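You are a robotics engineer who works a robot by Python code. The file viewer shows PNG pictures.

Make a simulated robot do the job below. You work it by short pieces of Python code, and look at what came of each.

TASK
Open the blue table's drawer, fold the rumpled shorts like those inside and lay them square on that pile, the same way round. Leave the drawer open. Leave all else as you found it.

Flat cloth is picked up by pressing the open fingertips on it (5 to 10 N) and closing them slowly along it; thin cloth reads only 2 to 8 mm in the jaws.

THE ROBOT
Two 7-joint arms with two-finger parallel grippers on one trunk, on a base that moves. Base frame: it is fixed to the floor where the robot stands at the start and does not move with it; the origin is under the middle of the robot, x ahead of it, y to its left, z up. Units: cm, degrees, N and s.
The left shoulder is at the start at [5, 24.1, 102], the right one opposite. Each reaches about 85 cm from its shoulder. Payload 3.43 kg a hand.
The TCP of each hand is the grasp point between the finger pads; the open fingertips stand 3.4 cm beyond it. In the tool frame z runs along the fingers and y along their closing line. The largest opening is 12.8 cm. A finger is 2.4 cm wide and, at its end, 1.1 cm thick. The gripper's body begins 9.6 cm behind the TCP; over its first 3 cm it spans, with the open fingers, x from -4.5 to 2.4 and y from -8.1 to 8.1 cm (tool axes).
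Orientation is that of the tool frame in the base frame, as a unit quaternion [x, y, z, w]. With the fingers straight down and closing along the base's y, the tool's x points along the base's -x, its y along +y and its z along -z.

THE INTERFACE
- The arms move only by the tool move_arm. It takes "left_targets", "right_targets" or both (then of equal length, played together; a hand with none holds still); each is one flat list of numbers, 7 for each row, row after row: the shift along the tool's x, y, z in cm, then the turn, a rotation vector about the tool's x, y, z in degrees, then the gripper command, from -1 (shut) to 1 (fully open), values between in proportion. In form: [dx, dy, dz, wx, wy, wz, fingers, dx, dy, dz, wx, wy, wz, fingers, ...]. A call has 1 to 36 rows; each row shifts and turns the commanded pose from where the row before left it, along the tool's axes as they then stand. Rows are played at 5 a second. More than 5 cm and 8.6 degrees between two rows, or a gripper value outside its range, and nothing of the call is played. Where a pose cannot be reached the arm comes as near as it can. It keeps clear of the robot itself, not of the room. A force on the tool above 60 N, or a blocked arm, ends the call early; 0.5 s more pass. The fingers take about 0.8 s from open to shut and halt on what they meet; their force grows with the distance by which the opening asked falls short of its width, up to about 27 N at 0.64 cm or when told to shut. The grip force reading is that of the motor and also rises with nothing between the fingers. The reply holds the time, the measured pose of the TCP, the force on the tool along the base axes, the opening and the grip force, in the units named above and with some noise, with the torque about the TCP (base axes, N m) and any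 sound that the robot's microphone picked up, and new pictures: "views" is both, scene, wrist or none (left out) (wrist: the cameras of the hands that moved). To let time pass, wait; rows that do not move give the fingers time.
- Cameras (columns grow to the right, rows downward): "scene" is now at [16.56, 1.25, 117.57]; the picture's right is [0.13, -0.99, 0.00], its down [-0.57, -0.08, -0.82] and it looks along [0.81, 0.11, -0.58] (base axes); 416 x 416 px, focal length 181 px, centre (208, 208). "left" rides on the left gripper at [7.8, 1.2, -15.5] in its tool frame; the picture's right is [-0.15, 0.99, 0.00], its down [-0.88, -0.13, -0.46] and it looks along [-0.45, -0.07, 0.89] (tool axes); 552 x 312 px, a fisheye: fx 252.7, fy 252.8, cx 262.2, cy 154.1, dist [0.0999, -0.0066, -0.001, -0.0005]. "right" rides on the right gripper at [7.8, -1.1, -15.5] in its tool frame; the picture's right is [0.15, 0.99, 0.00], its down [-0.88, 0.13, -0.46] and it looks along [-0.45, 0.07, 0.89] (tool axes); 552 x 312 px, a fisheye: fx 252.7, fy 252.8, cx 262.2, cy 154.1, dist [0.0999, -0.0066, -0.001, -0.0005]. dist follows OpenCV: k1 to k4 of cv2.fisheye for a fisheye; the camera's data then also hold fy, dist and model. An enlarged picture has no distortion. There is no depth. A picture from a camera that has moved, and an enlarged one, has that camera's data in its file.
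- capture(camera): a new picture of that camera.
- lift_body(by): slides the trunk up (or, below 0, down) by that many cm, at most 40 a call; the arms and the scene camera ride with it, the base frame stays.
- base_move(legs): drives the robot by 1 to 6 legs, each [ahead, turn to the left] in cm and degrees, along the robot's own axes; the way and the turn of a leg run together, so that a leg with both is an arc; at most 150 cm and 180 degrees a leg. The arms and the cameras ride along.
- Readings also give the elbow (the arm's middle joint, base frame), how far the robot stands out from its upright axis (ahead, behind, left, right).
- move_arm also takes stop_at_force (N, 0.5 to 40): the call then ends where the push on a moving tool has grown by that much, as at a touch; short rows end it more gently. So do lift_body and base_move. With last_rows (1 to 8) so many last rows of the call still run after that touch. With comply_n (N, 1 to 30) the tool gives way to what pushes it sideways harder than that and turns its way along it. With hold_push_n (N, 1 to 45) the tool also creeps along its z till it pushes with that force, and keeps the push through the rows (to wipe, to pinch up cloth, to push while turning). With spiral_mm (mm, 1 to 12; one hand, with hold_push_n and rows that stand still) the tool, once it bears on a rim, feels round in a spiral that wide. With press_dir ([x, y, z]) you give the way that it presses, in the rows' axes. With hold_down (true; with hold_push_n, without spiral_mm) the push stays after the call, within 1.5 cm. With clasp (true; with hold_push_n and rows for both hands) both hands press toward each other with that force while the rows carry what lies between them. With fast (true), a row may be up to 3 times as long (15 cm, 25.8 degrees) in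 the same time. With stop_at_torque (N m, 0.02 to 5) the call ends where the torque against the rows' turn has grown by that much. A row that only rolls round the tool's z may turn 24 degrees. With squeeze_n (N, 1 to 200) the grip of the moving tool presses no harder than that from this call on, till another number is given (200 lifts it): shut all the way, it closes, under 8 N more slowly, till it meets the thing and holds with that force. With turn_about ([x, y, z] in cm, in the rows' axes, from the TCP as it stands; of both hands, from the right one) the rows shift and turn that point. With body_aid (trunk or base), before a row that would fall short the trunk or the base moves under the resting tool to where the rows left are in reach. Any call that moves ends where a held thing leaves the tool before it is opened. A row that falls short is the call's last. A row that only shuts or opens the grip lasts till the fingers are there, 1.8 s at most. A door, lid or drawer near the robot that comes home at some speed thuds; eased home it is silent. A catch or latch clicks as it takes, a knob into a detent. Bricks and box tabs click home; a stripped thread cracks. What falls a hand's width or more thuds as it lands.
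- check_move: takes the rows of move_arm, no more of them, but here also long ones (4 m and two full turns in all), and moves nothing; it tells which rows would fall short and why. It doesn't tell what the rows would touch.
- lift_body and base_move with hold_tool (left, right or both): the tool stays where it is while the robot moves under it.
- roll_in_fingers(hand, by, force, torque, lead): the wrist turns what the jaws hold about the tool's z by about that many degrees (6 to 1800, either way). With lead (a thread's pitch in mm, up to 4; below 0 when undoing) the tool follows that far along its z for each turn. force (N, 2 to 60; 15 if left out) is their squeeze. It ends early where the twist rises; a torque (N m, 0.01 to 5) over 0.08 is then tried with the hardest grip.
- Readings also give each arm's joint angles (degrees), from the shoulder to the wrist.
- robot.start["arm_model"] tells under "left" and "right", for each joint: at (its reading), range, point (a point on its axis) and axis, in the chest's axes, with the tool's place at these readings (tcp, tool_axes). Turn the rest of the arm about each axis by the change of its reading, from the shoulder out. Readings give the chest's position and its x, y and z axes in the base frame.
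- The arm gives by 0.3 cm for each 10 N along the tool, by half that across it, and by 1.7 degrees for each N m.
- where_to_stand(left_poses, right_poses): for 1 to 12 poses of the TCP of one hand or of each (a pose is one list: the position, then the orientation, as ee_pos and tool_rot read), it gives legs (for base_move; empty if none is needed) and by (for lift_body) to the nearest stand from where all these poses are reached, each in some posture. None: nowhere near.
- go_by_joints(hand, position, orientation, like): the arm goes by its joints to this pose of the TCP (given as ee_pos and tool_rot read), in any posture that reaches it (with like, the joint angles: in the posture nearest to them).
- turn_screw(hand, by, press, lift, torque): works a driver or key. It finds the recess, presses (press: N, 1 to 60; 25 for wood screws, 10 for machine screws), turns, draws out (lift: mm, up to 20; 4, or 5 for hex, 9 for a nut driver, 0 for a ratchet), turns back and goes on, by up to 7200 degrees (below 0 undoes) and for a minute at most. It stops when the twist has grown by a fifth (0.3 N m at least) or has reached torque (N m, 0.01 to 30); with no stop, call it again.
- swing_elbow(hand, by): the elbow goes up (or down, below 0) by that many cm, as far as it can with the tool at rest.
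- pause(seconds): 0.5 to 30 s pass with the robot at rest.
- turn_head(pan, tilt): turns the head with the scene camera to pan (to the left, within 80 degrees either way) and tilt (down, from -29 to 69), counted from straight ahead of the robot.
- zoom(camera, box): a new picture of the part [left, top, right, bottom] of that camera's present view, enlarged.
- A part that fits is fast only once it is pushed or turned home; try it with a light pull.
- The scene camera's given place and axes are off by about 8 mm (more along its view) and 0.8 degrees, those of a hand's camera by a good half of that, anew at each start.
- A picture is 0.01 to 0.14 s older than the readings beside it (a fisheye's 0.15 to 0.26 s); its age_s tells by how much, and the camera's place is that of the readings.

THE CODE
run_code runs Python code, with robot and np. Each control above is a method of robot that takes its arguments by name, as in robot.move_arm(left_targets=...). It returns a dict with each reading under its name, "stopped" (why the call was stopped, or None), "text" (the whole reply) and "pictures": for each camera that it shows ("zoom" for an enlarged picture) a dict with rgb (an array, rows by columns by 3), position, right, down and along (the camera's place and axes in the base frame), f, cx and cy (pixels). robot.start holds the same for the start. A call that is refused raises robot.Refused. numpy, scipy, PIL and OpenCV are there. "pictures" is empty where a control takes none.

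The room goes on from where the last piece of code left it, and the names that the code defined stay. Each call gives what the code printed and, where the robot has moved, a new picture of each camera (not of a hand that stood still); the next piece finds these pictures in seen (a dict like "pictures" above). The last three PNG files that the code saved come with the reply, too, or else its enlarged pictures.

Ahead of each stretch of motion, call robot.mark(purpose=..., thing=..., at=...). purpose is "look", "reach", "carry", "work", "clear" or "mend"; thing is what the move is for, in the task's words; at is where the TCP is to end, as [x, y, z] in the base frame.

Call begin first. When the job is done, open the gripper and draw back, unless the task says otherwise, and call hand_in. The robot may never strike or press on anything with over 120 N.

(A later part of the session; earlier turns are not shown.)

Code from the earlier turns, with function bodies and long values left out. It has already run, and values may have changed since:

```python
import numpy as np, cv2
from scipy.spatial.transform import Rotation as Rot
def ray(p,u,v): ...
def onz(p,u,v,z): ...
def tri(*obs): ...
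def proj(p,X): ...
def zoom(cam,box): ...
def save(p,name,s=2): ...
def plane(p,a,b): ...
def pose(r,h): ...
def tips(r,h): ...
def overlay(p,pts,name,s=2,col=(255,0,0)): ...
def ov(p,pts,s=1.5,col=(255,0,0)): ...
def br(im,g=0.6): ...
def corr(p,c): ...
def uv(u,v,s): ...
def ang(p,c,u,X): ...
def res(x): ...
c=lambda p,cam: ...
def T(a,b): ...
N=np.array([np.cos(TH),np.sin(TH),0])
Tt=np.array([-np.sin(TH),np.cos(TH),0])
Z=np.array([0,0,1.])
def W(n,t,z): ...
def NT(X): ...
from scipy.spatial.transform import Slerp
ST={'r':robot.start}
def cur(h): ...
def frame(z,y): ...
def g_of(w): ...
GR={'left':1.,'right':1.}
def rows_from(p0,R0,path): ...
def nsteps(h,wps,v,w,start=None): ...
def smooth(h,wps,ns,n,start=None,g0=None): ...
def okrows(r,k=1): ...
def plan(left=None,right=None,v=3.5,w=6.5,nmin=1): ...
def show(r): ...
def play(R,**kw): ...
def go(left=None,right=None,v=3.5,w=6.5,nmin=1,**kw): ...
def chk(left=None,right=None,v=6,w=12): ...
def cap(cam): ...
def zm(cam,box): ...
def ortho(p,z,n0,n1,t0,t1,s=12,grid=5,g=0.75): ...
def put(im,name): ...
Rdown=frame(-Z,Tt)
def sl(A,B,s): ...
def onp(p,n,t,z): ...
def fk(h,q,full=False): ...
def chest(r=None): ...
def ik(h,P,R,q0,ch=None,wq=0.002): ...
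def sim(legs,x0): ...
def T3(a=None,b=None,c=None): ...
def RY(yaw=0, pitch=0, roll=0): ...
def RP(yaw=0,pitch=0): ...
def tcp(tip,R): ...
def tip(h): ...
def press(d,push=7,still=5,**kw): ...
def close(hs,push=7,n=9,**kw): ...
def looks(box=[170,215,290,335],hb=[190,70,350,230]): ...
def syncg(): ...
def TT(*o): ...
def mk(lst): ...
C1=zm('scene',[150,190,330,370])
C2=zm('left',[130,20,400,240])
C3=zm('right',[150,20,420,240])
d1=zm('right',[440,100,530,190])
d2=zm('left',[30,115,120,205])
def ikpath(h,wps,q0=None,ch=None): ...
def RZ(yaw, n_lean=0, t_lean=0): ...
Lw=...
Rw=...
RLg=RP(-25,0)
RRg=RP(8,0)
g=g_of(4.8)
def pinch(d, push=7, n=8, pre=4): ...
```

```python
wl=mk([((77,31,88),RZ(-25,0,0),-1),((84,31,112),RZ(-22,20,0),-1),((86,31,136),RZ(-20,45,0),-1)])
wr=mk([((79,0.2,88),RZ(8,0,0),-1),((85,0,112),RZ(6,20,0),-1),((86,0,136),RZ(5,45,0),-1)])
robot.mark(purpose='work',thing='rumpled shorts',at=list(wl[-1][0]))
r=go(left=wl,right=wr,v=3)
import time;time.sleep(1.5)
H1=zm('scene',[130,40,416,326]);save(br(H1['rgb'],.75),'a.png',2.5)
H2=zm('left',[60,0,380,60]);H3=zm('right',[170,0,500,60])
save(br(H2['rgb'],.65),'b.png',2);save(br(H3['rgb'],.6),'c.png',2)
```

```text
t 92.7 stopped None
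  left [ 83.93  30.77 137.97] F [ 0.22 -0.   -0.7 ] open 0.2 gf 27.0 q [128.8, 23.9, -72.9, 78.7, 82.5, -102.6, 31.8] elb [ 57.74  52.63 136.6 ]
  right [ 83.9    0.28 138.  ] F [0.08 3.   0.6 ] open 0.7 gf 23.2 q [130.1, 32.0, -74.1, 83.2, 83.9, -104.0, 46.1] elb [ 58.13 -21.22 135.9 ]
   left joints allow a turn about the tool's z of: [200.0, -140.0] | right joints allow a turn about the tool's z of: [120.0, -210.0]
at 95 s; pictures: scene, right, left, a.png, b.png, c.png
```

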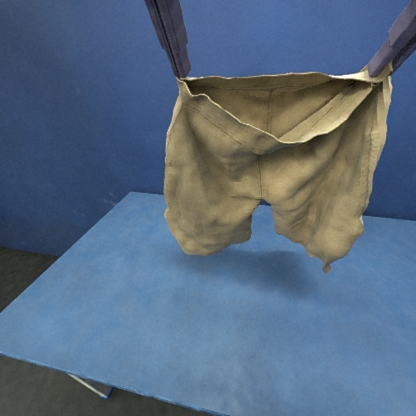

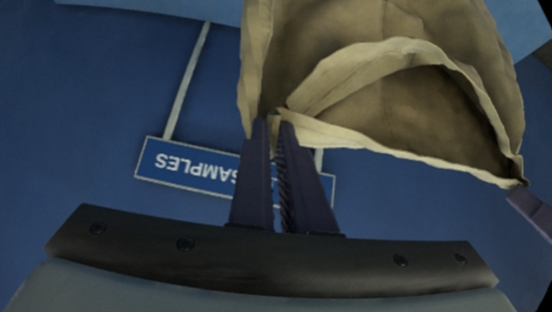

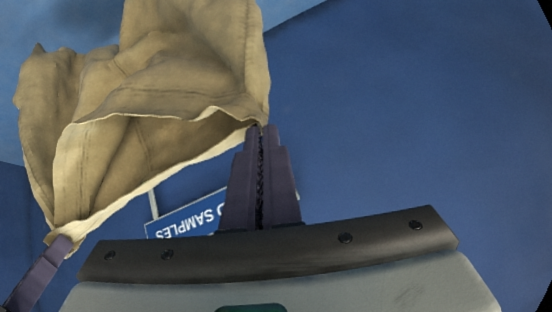

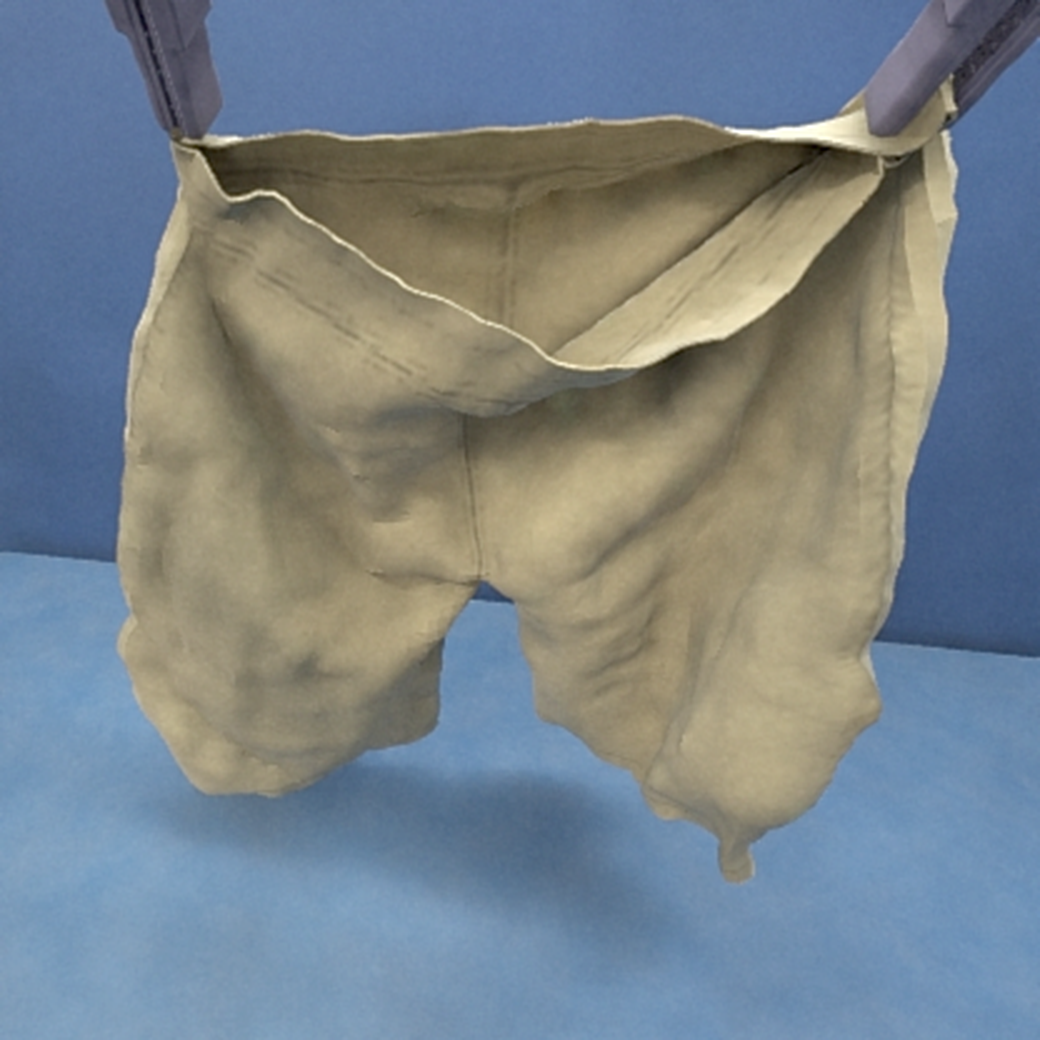

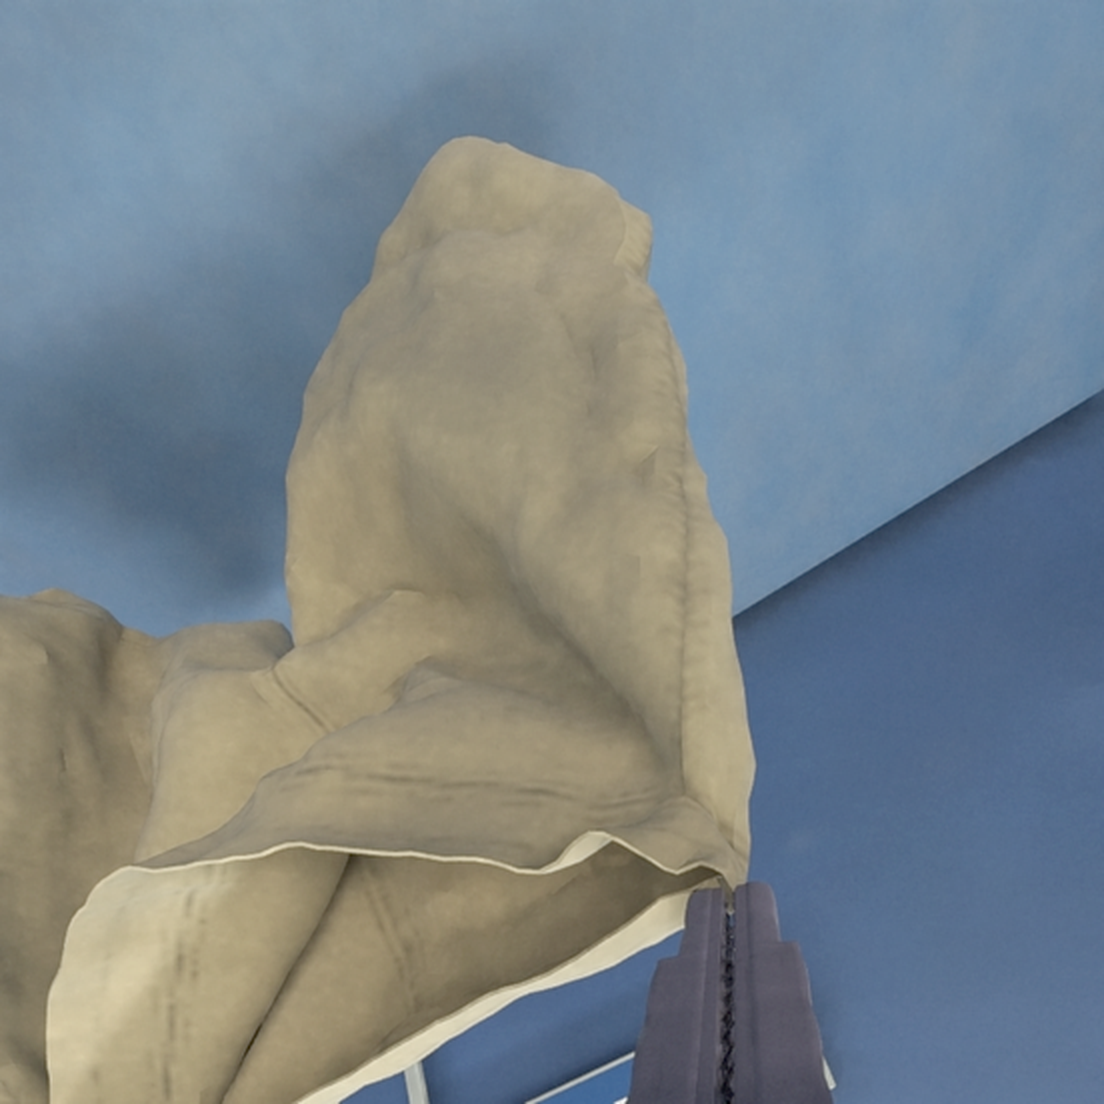

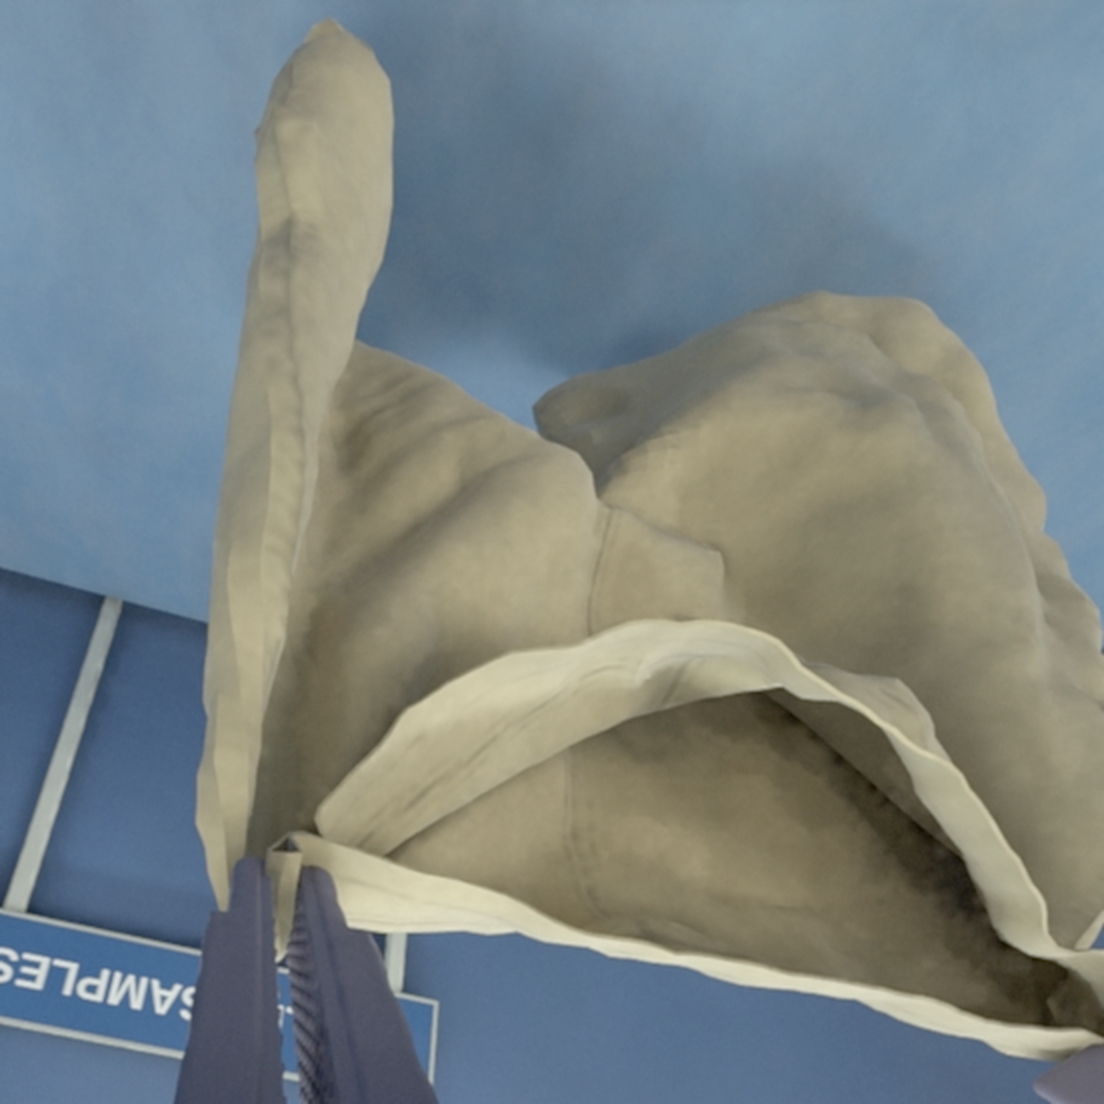

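```python
E1=zm('scene',[265,190,375,300]);E2=zm('scene',[155,175,265,285]);E3=zm('scene',[160,55,230,125])
save(br(E1['rgb'],.7),'a.png',2.4);save(br(E2['rgb'],.7),'b.png',2.4);save(br(E3['rgb'],.7),'c.png',2.4)
print('crotch',TT((H1,482,580,2.5),(H3,598,500,2),(H2,264,672,2)))
print('R tip',TT((H1,738,880,2.5),(H3,332,22,2)))
print('L low',TT((H1,215,793,2.5),(H2,470,138,2)))
print('L inner',TT((H1,437,725,2.5),(H3,535,408,2)))
print('sag',TT((H1,565,365,2.5),(H3,770,635,2),(H2,120,870,2)))
```

```text
crotch (array([ 87.51,  12.74, 110.52]), [0.26, 0.12, 0.23])
R tip (array([80.72, -5.52, 93.59]), [1.57, 1.57])
L low (array([86.56, 33.  , 84.97]), [0.32, 0.32])
L inner (array([94.59, 13.44, 90.22]), [0.49, 0.49])
sag (array([ 80.67,  12.67, 126.12]), [0.35, 0.24, 0.2])
at 98 s; pictures: a.png, b.png, c.png
```

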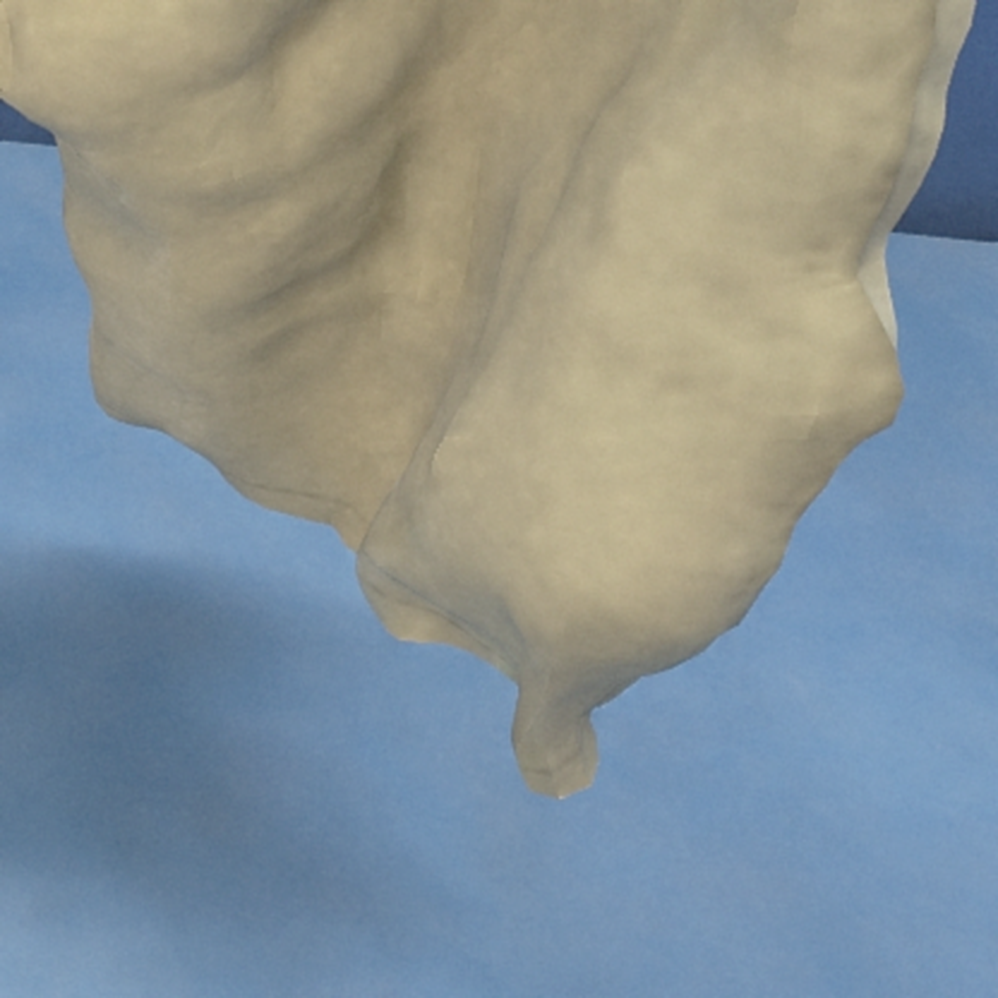

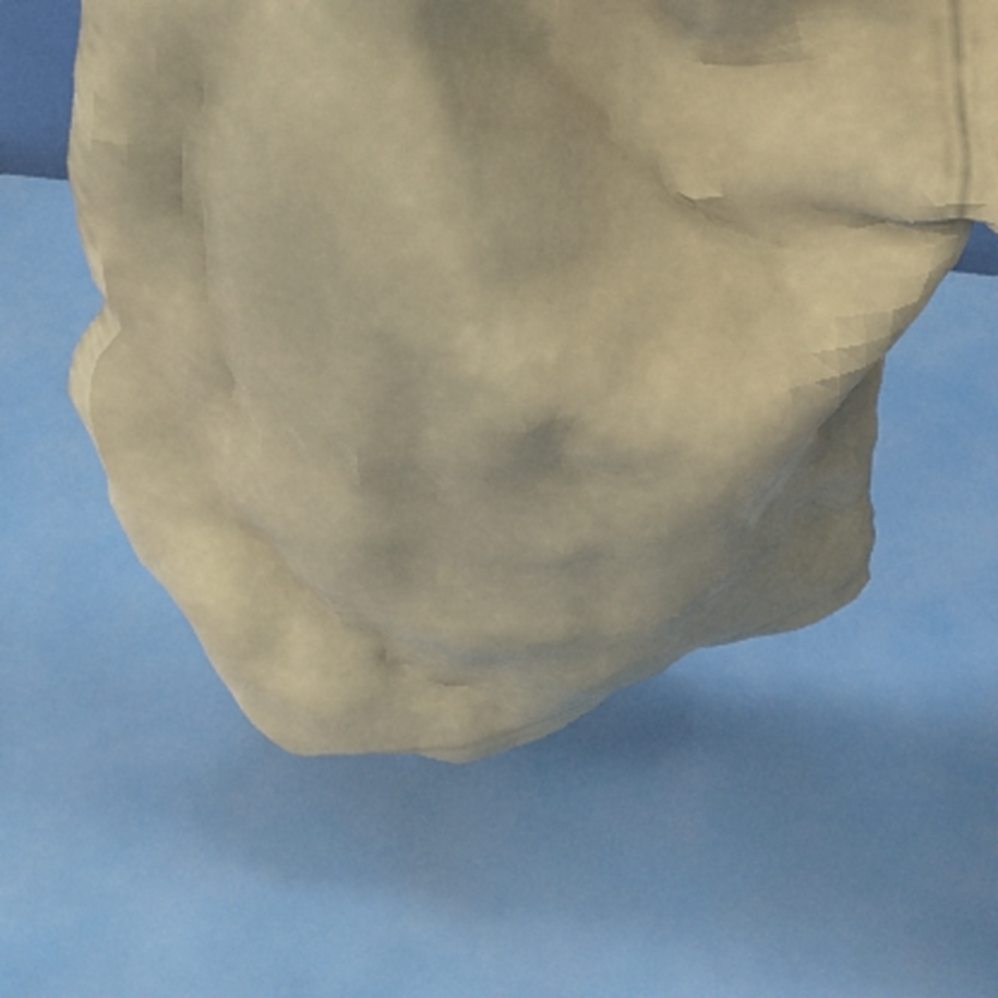

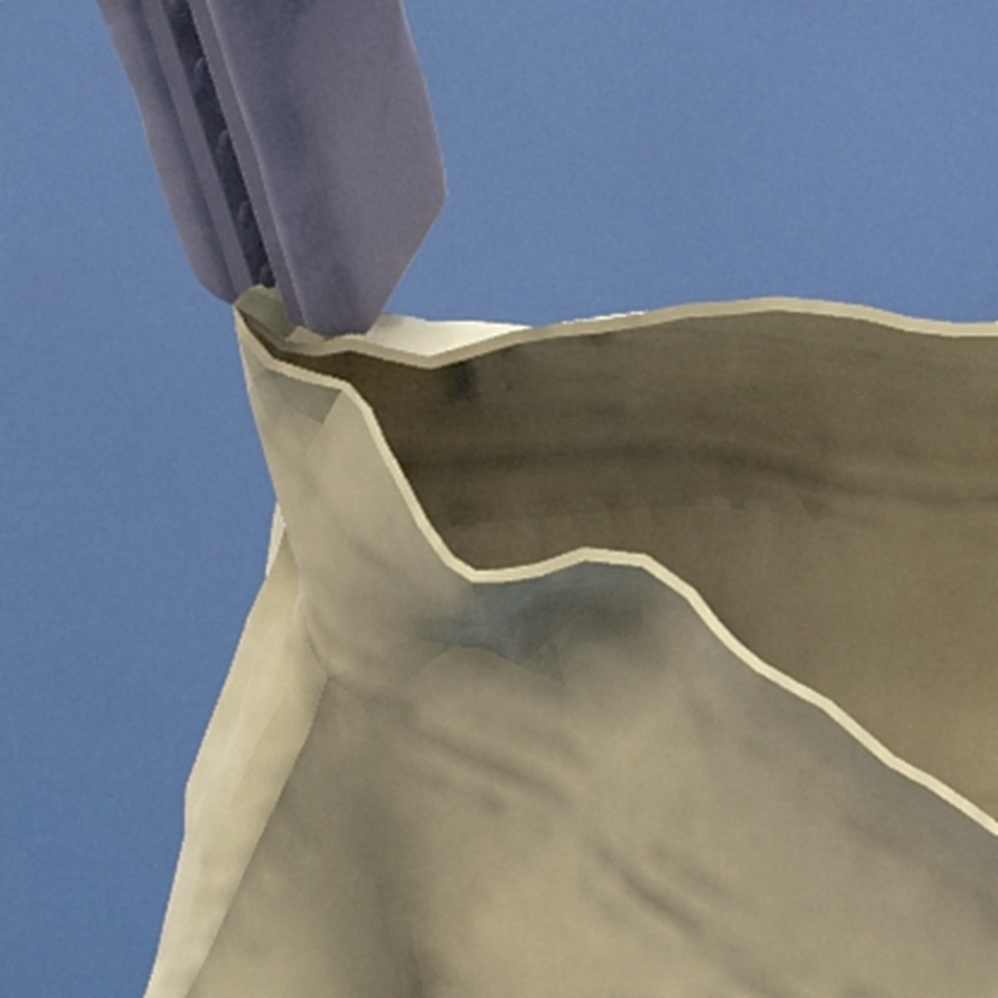

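```python
print(NT(tip('left')),NT(tip('right')),GR,ST['r']['left_opening'],ST['r']['right_opening'])
def sl(A,B,s): return Slerp([0,1],Rot.concatenate([A,B]))(float(s))
L0,R0=cur('left')[1],cur('right')[1];L1=RZ(48,32,-25);R1=RZ(82,62,42)
La=[];Ra=[]
for s in (1/4,2/4,3/4,1):
    th=np.radians(90*s);c=np.array([86+1.5*s,15.5+22*s]);d=15.4*np.array([-np.sin(th),np.cos(th)])
    La.append(((*(c+d),136.5),sl(L0,L1,s),-1));Ra.append(((*(c-d),136.5),sl(R0,R1,s),-1))
L2=RZ(55,10,-32);R2=RZ(90,46,0)
Lb=[];Rb=[]
for t,z,s in [(33,131,.1),(18,118,.35),(4,107,.6),(-7,99,.8),(-13,91,.93),(-15,85,1)]:
    Lb.append(((72.1,t,z),sl(L1,L2,s),-1));Rb.append(((102.9,t,z),sl(R1,R2,s),-1))
La,Ra,Lb,Rb=mk(La),mk(Ra),mk(Lb),mk(Rb)
k=chk(left=La+Lb,right=Ra+Rb,v=4,w=8)
ikpath('left',La+Lb);ikpath('right',Ra+Rb)
```

```text
[ 86.31  30.78 135.54] [ 86.27   0.29 135.57] {'left': -1.0, 'right': -1.0} 0.2 0.7
31 left hand would fall short: row 29, 30, 31 (row 29: the arm would meet the robot's body; short by 0.8 cm and 0.0 degrees; no clear posture reaches the last pose from here; it does with the tool turned by [-3.0, -14.0, 5.0] degrees about the base axes; with body_aid the robot looks for a place from which the rows are in reach)
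left [ 78.  35. 139.] [ 131.   33.  -68.   83.   92. -109.   49.] err 0.00 elb [ 55.  57. 136.] wr [ 64.  37. 157.]
left [ 74.  38. 139.] [ 132.   39.  -64.   86.  101. -112.   68.] err 0.00 elb [ 53.  60. 135.] wr [ 61.  42. 158.]
left [ 71.  39. 139.] [ 132.   45.  -62.   89.  109. -110.   87.] err 0.00 elb [ 52.  62. 134.] wr [ 59.  46. 158.]
left [ 70.  39. 139.] [ 130.   50.  -62.   91.  114. -105.  106.] err 0.00 elb [ 51.  64. 132.] wr [ 58.  48. 157.]
left [ 70.  34. 134.] [125.  50. -63. 102. 114. -97. 114.] err 0.00 elb [ 52.  64. 131.] wr [ 59.  44. 152.]
left [ 71.  20. 121.] [115.  35. -72. 117. 101. -79. 138.] err 0.00 elb [ 59.  58. 130.] wr [ 61.  30. 140.]
left [ 71.   6. 110.] [105.  12. -83. 109.  85. -68. 152.] err 0.00 elb [ 65.  47. 126.] wr [ 64.  17. 129.]
left [ 71.  -5. 102.] [ 97.  -6. -90.  90.  78. -61. 153.] err 0.00 elb [ 66.  37. 122.] wr [ 66.   7. 121.]
left [ 71. -11.  94.] [ 87. -17. -96.  74.  75. -54. 150.] err 0.00 elb [ 65.  31. 116.] wr [ 67.   1. 114.]
left [ 72. -13.  88.] [  80.  -22. -100.   65.   74.  -48.  146.] err 0.00 elb [ 64.  29. 113.] wr [ 68.  -1. 108.]
right [ 90.   6. 139.] [127.  26. -76.  80.  76. -90.  33.] err 0.00 elb [ 60. -18. 135.] wr [ 71.   4. 152.]
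right [ 95.  15. 138.] [122.  18. -78.  73.  70. -74.  21.] err 0.00 elb [ 63. -14. 134.] wr [ 75.   9. 149.]
right [ 98.  25. 138.] [118.   6. -80.  61.  66. -59.   6.] err 0.00 elb [ 64.  -8. 133.] wr [ 78.  16. 146.]
right [100.  36. 137.] [115. -11. -78.  37.  71. -44. -20.] err 0.00 elb [ 64.   2. 131.] wr [ 81.  23. 144.]
right [100.  31. 132.] [112.   0. -82.  56.  65. -47. -12.] err 0.00 elb [ 66.  -4. 130.] wr [ 81.  19. 140.]
right [100.  17. 120.] [105.  25. -89.  84.  61. -50. -11.] err 0.00 elb [ 65. -18. 125.] wr [ 81.   7. 130.]
right [100.   3. 109.] [100.  41. -96.  92.  59. -48. -20.] err 0.00 elb [ 62. -25. 122.] wr [ 82.  -3. 123.]
right [100.  -7. 101.] [  97.   50. -102.   91.   58.  -44.  -29.] err 0.00 elb [ 59. -29. 120.] wr [ 83. -11. 116.]
right [100. -13.  93.] [  90.   52. -106.   86.   52.  -39.  -31.] err 0.00 elb [ 59. -30. 117.] wr [ 83. -14. 109.]
right [100. -15.  87.] [  84.   50. -107.   81.   46.  -35.  -27.] err 0.00 elb [ 59. -29. 115.] wr [ 83. -15. 104.]
at 101 s; pictures: scene
```

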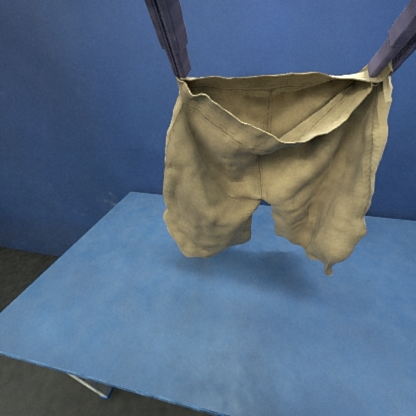

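```python
L2=RZ(52,12,-43)
def laypath():
    Lb=[];Rb=[]
    for t,z,s in [(33,131,.1),(18,118,.35),(4,107,.6),(-7,99,.8),(-13,91,.93),(-15,85,1)]:
        Lb.append(((72.1,t,z),sl(L1,L2,s),-1));Rb.append(((102.9,t,z),sl(R1,R2,s),-1))
    return mk(Lb),mk(Rb)
Lb,Rb=laypath()
k=chk(left=La+Lb,right=Ra+Rb,v=4,w=8)
if 'every row' in k['text']:
    robot.mark(purpose='work',thing='rumpled shorts',at=list(Rb[-1][0]))
    r=go(left=La,right=Ra,v=2.6,w=5.5)
    time.sleep(1.5)
    H1=zm('scene',[0,40,300,340]);save(br(H1['rgb'],.75),'a.png',2.5)
    H2=zm('left',[100,0,460,100]);H3=zm('right',[170,0,540,100])
    save(br(H2['rgb'],.65),'b.png',2);save(br(H3['rgb'],.6),'c.png',2)
```

```text
31 every row is in reach
t 106.5 stopped None
  left [ 70.54  38.99 138.97] F [ 9.21 -0.01 -0.8 ] open 0.2 gf 27.2 q [139.4, 52.3, -75.3, 91.8, 118.5, -98.6, 103.3] elb [ 48.08  64.9  133.9 ]
  right [ 99.85  35.78 137.29] F [-7.72  1.38  0.9 ] open 0.68 gf 23.1 q [114.6, -11.1, -75.4, 37.7, 69.0, -45.1, -20.7] elb [ 64.06   1.71 130.9 ]
   left joints allow a turn about the tool's z of: [280.0, -70.0] | right joints allow a turn about the tool's z of: [200.0, -150.0]
at 109 s; pictures: scene, right, left, a.png, b.png, c.png
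```

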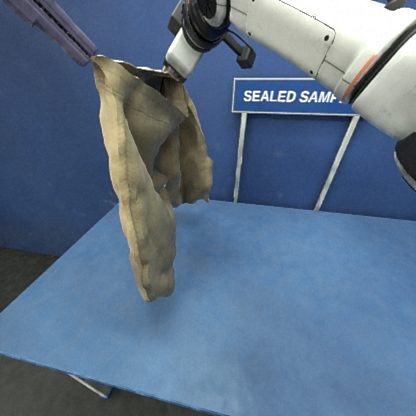

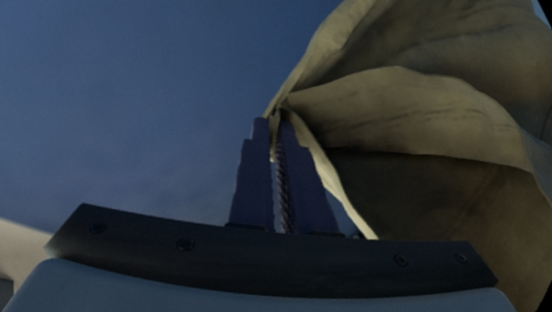

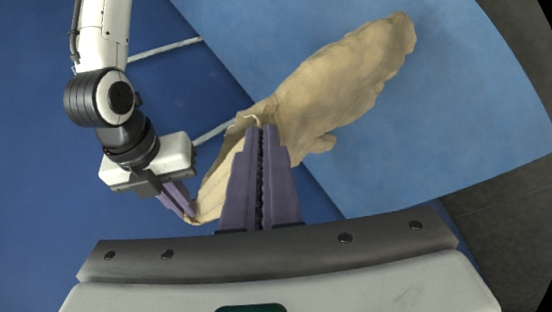

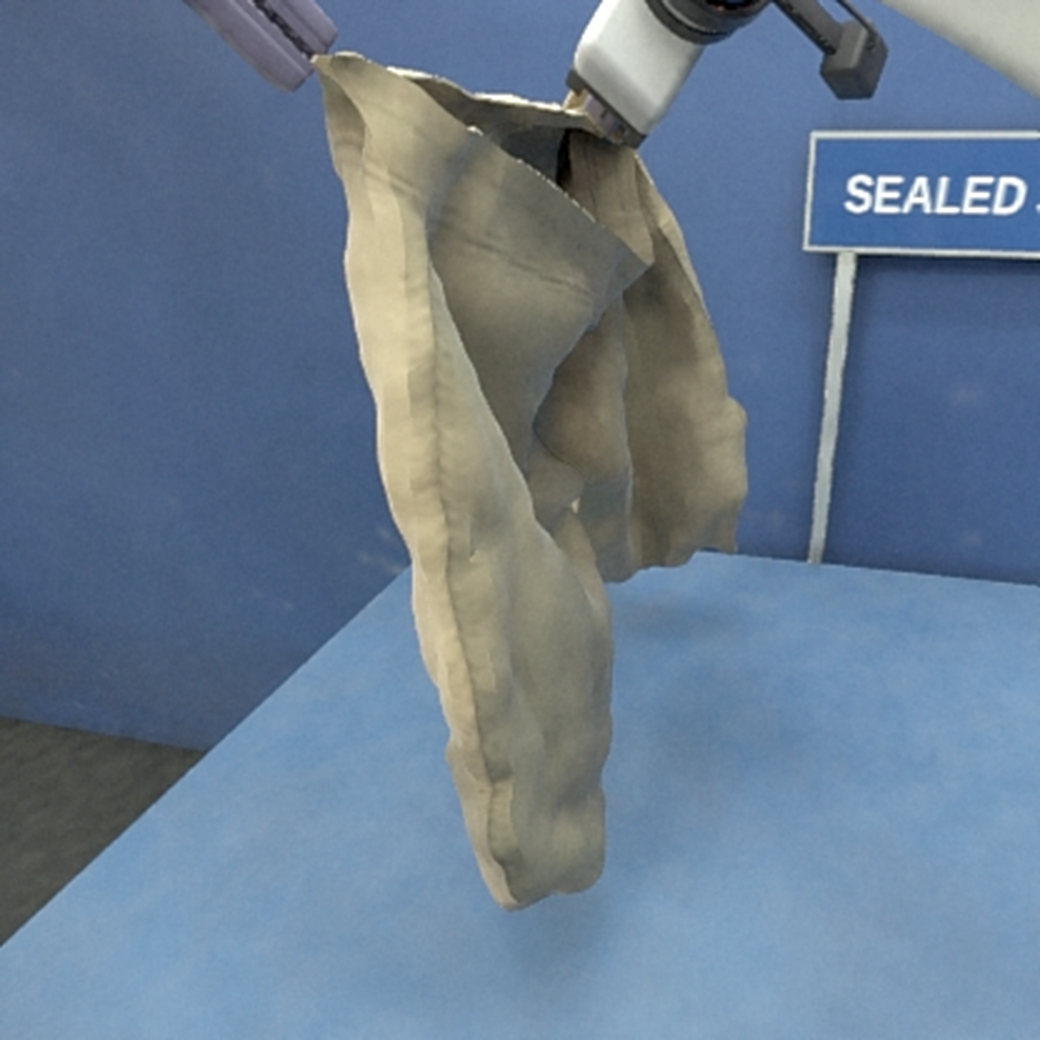

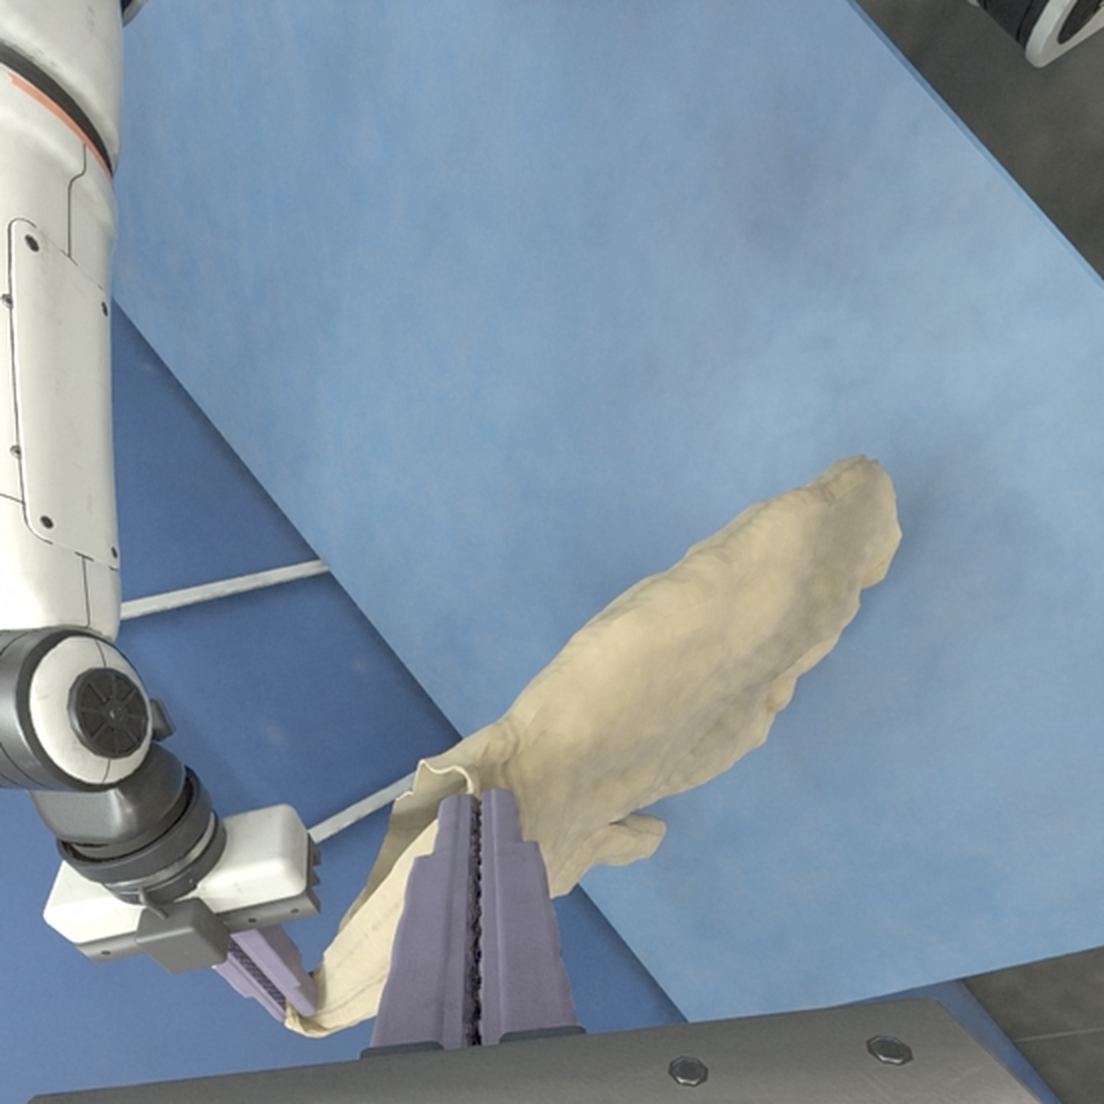

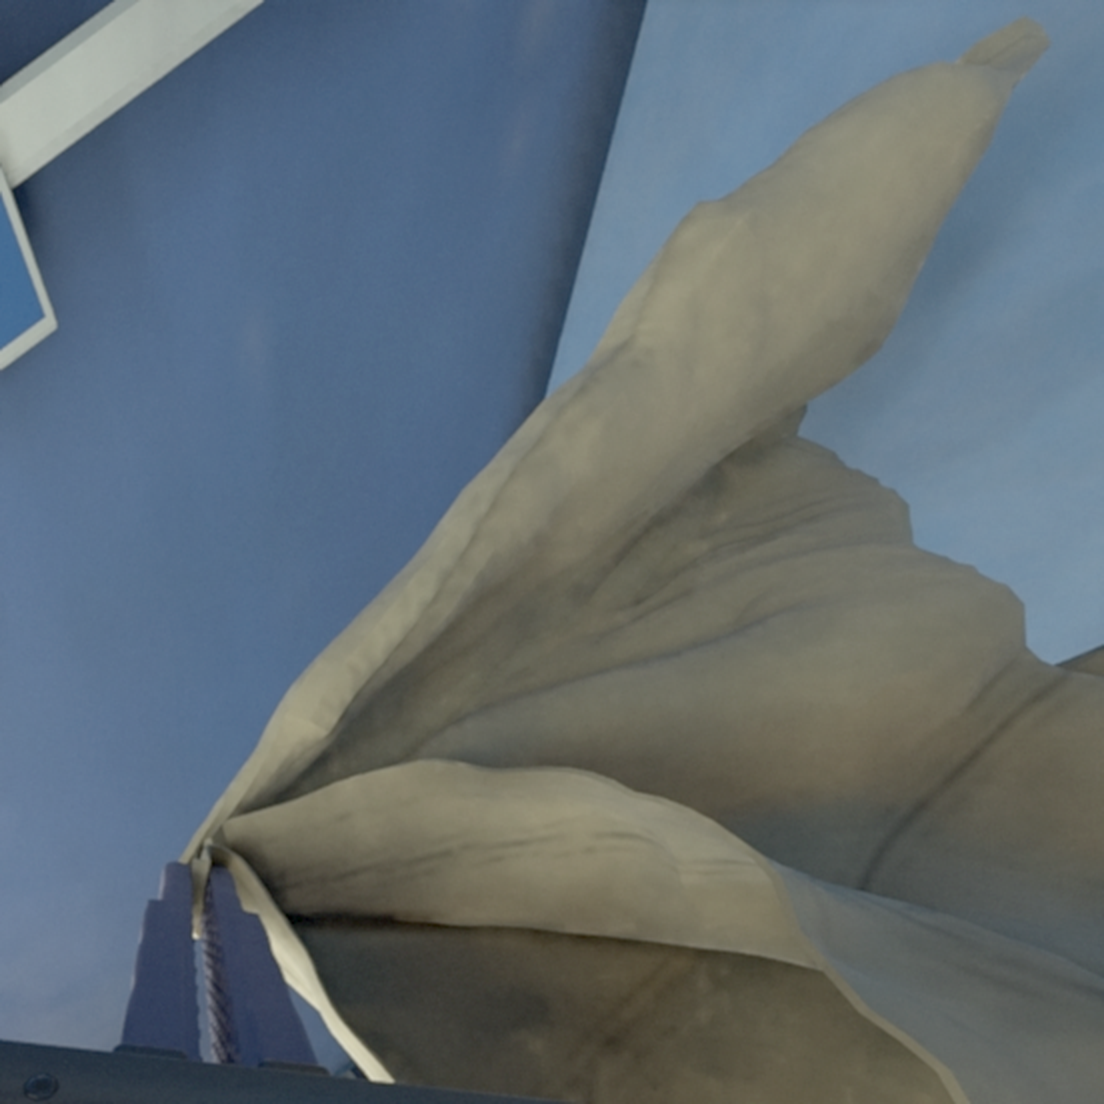

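```python
def lay(lst):
    Lb=[];Rb=[]
    for n,t,z,s in lst:
        Lb.append(((n-15.0,t,z),sl(L1,L2,s),-1));Rb.append(((n+15.0,t,z),sl(R1,R2,s),-1))
    return mk(Lb),mk(Rb)
Lb,Rb=lay([(87,33,131,.1),(86,18,119,.35),(86,8,111,.52)])
r=go(left=Lb,right=Rb,v=2.6,w=5.5)
H1=zm('scene',[90,110,350,370]);save(br(H1['rgb'],.75),'a.png',2.5)
put(ortho(H1,83,56,120,-10,56,14),'b.png')
```

```text
t 115.2 stopped None
  left [ 69.54   9.86 113.66] F [ 9.    0.88 -0.7 ] open 0.2 gf 27.1 q [121.8, 24.0, -92.9, 119.1, 93.4, -53.3, 151.9] elb [ 60.25  52.69 133.2 ]
  right [ 98.38   6.98 112.66] F [-8.22  1.07  1.8 ] open 0.68 gf 22.7 q [102.6, 39.5, -93.8, 96.1, 58.2, -50.4, -13.1] elb [ 62.3  -24.48 123.3 ]
   left joints allow a turn about the tool's z of: [320.0, -20.0] | right joints allow a turn about the tool's z of: [250.0, -190.0]
at 115 s; pictures: scene, right, left, a.png, b.png
```

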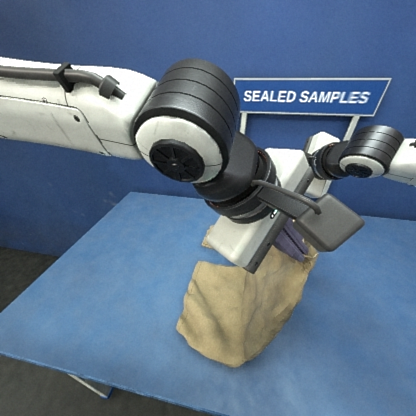

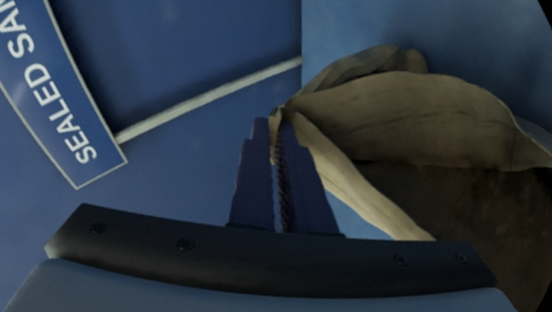

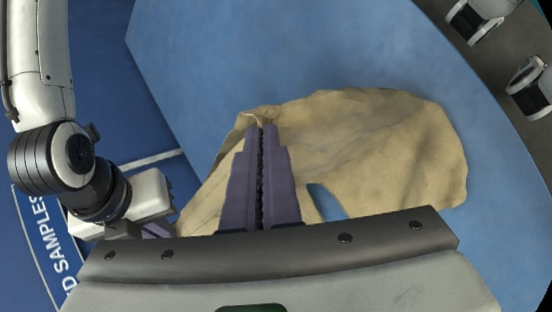

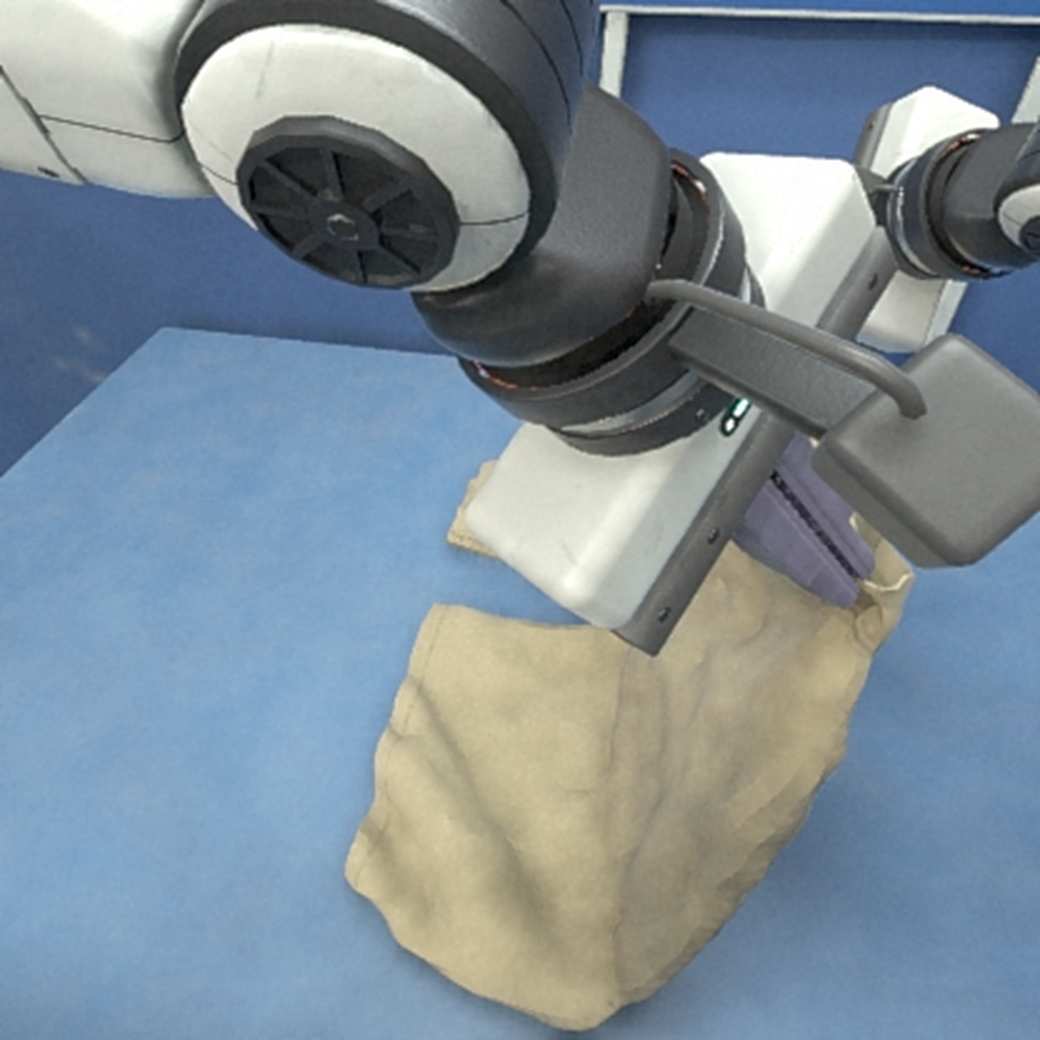

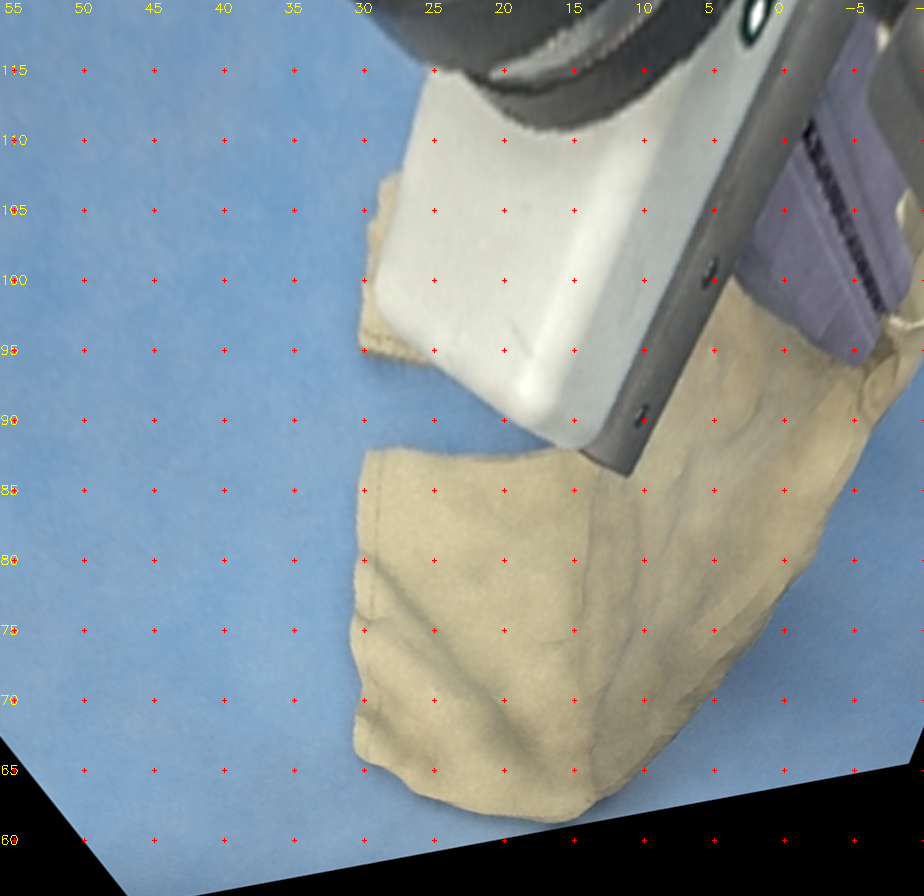

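```python
print(NT(tip('left')),NT(tip('right')))
H3=zm('right',[260,20,480,200]);save(br(H3['rgb'],.55),'a.png',2)
H2=zm('left',[150,70,480,312]);save(br(H2['rgb'],.75),'b.png',2)
```

```text
[ 70.73   8.02 111.07] [101.07   7.99 110.84]
at 116 s; pictures: a.png, b.png
```

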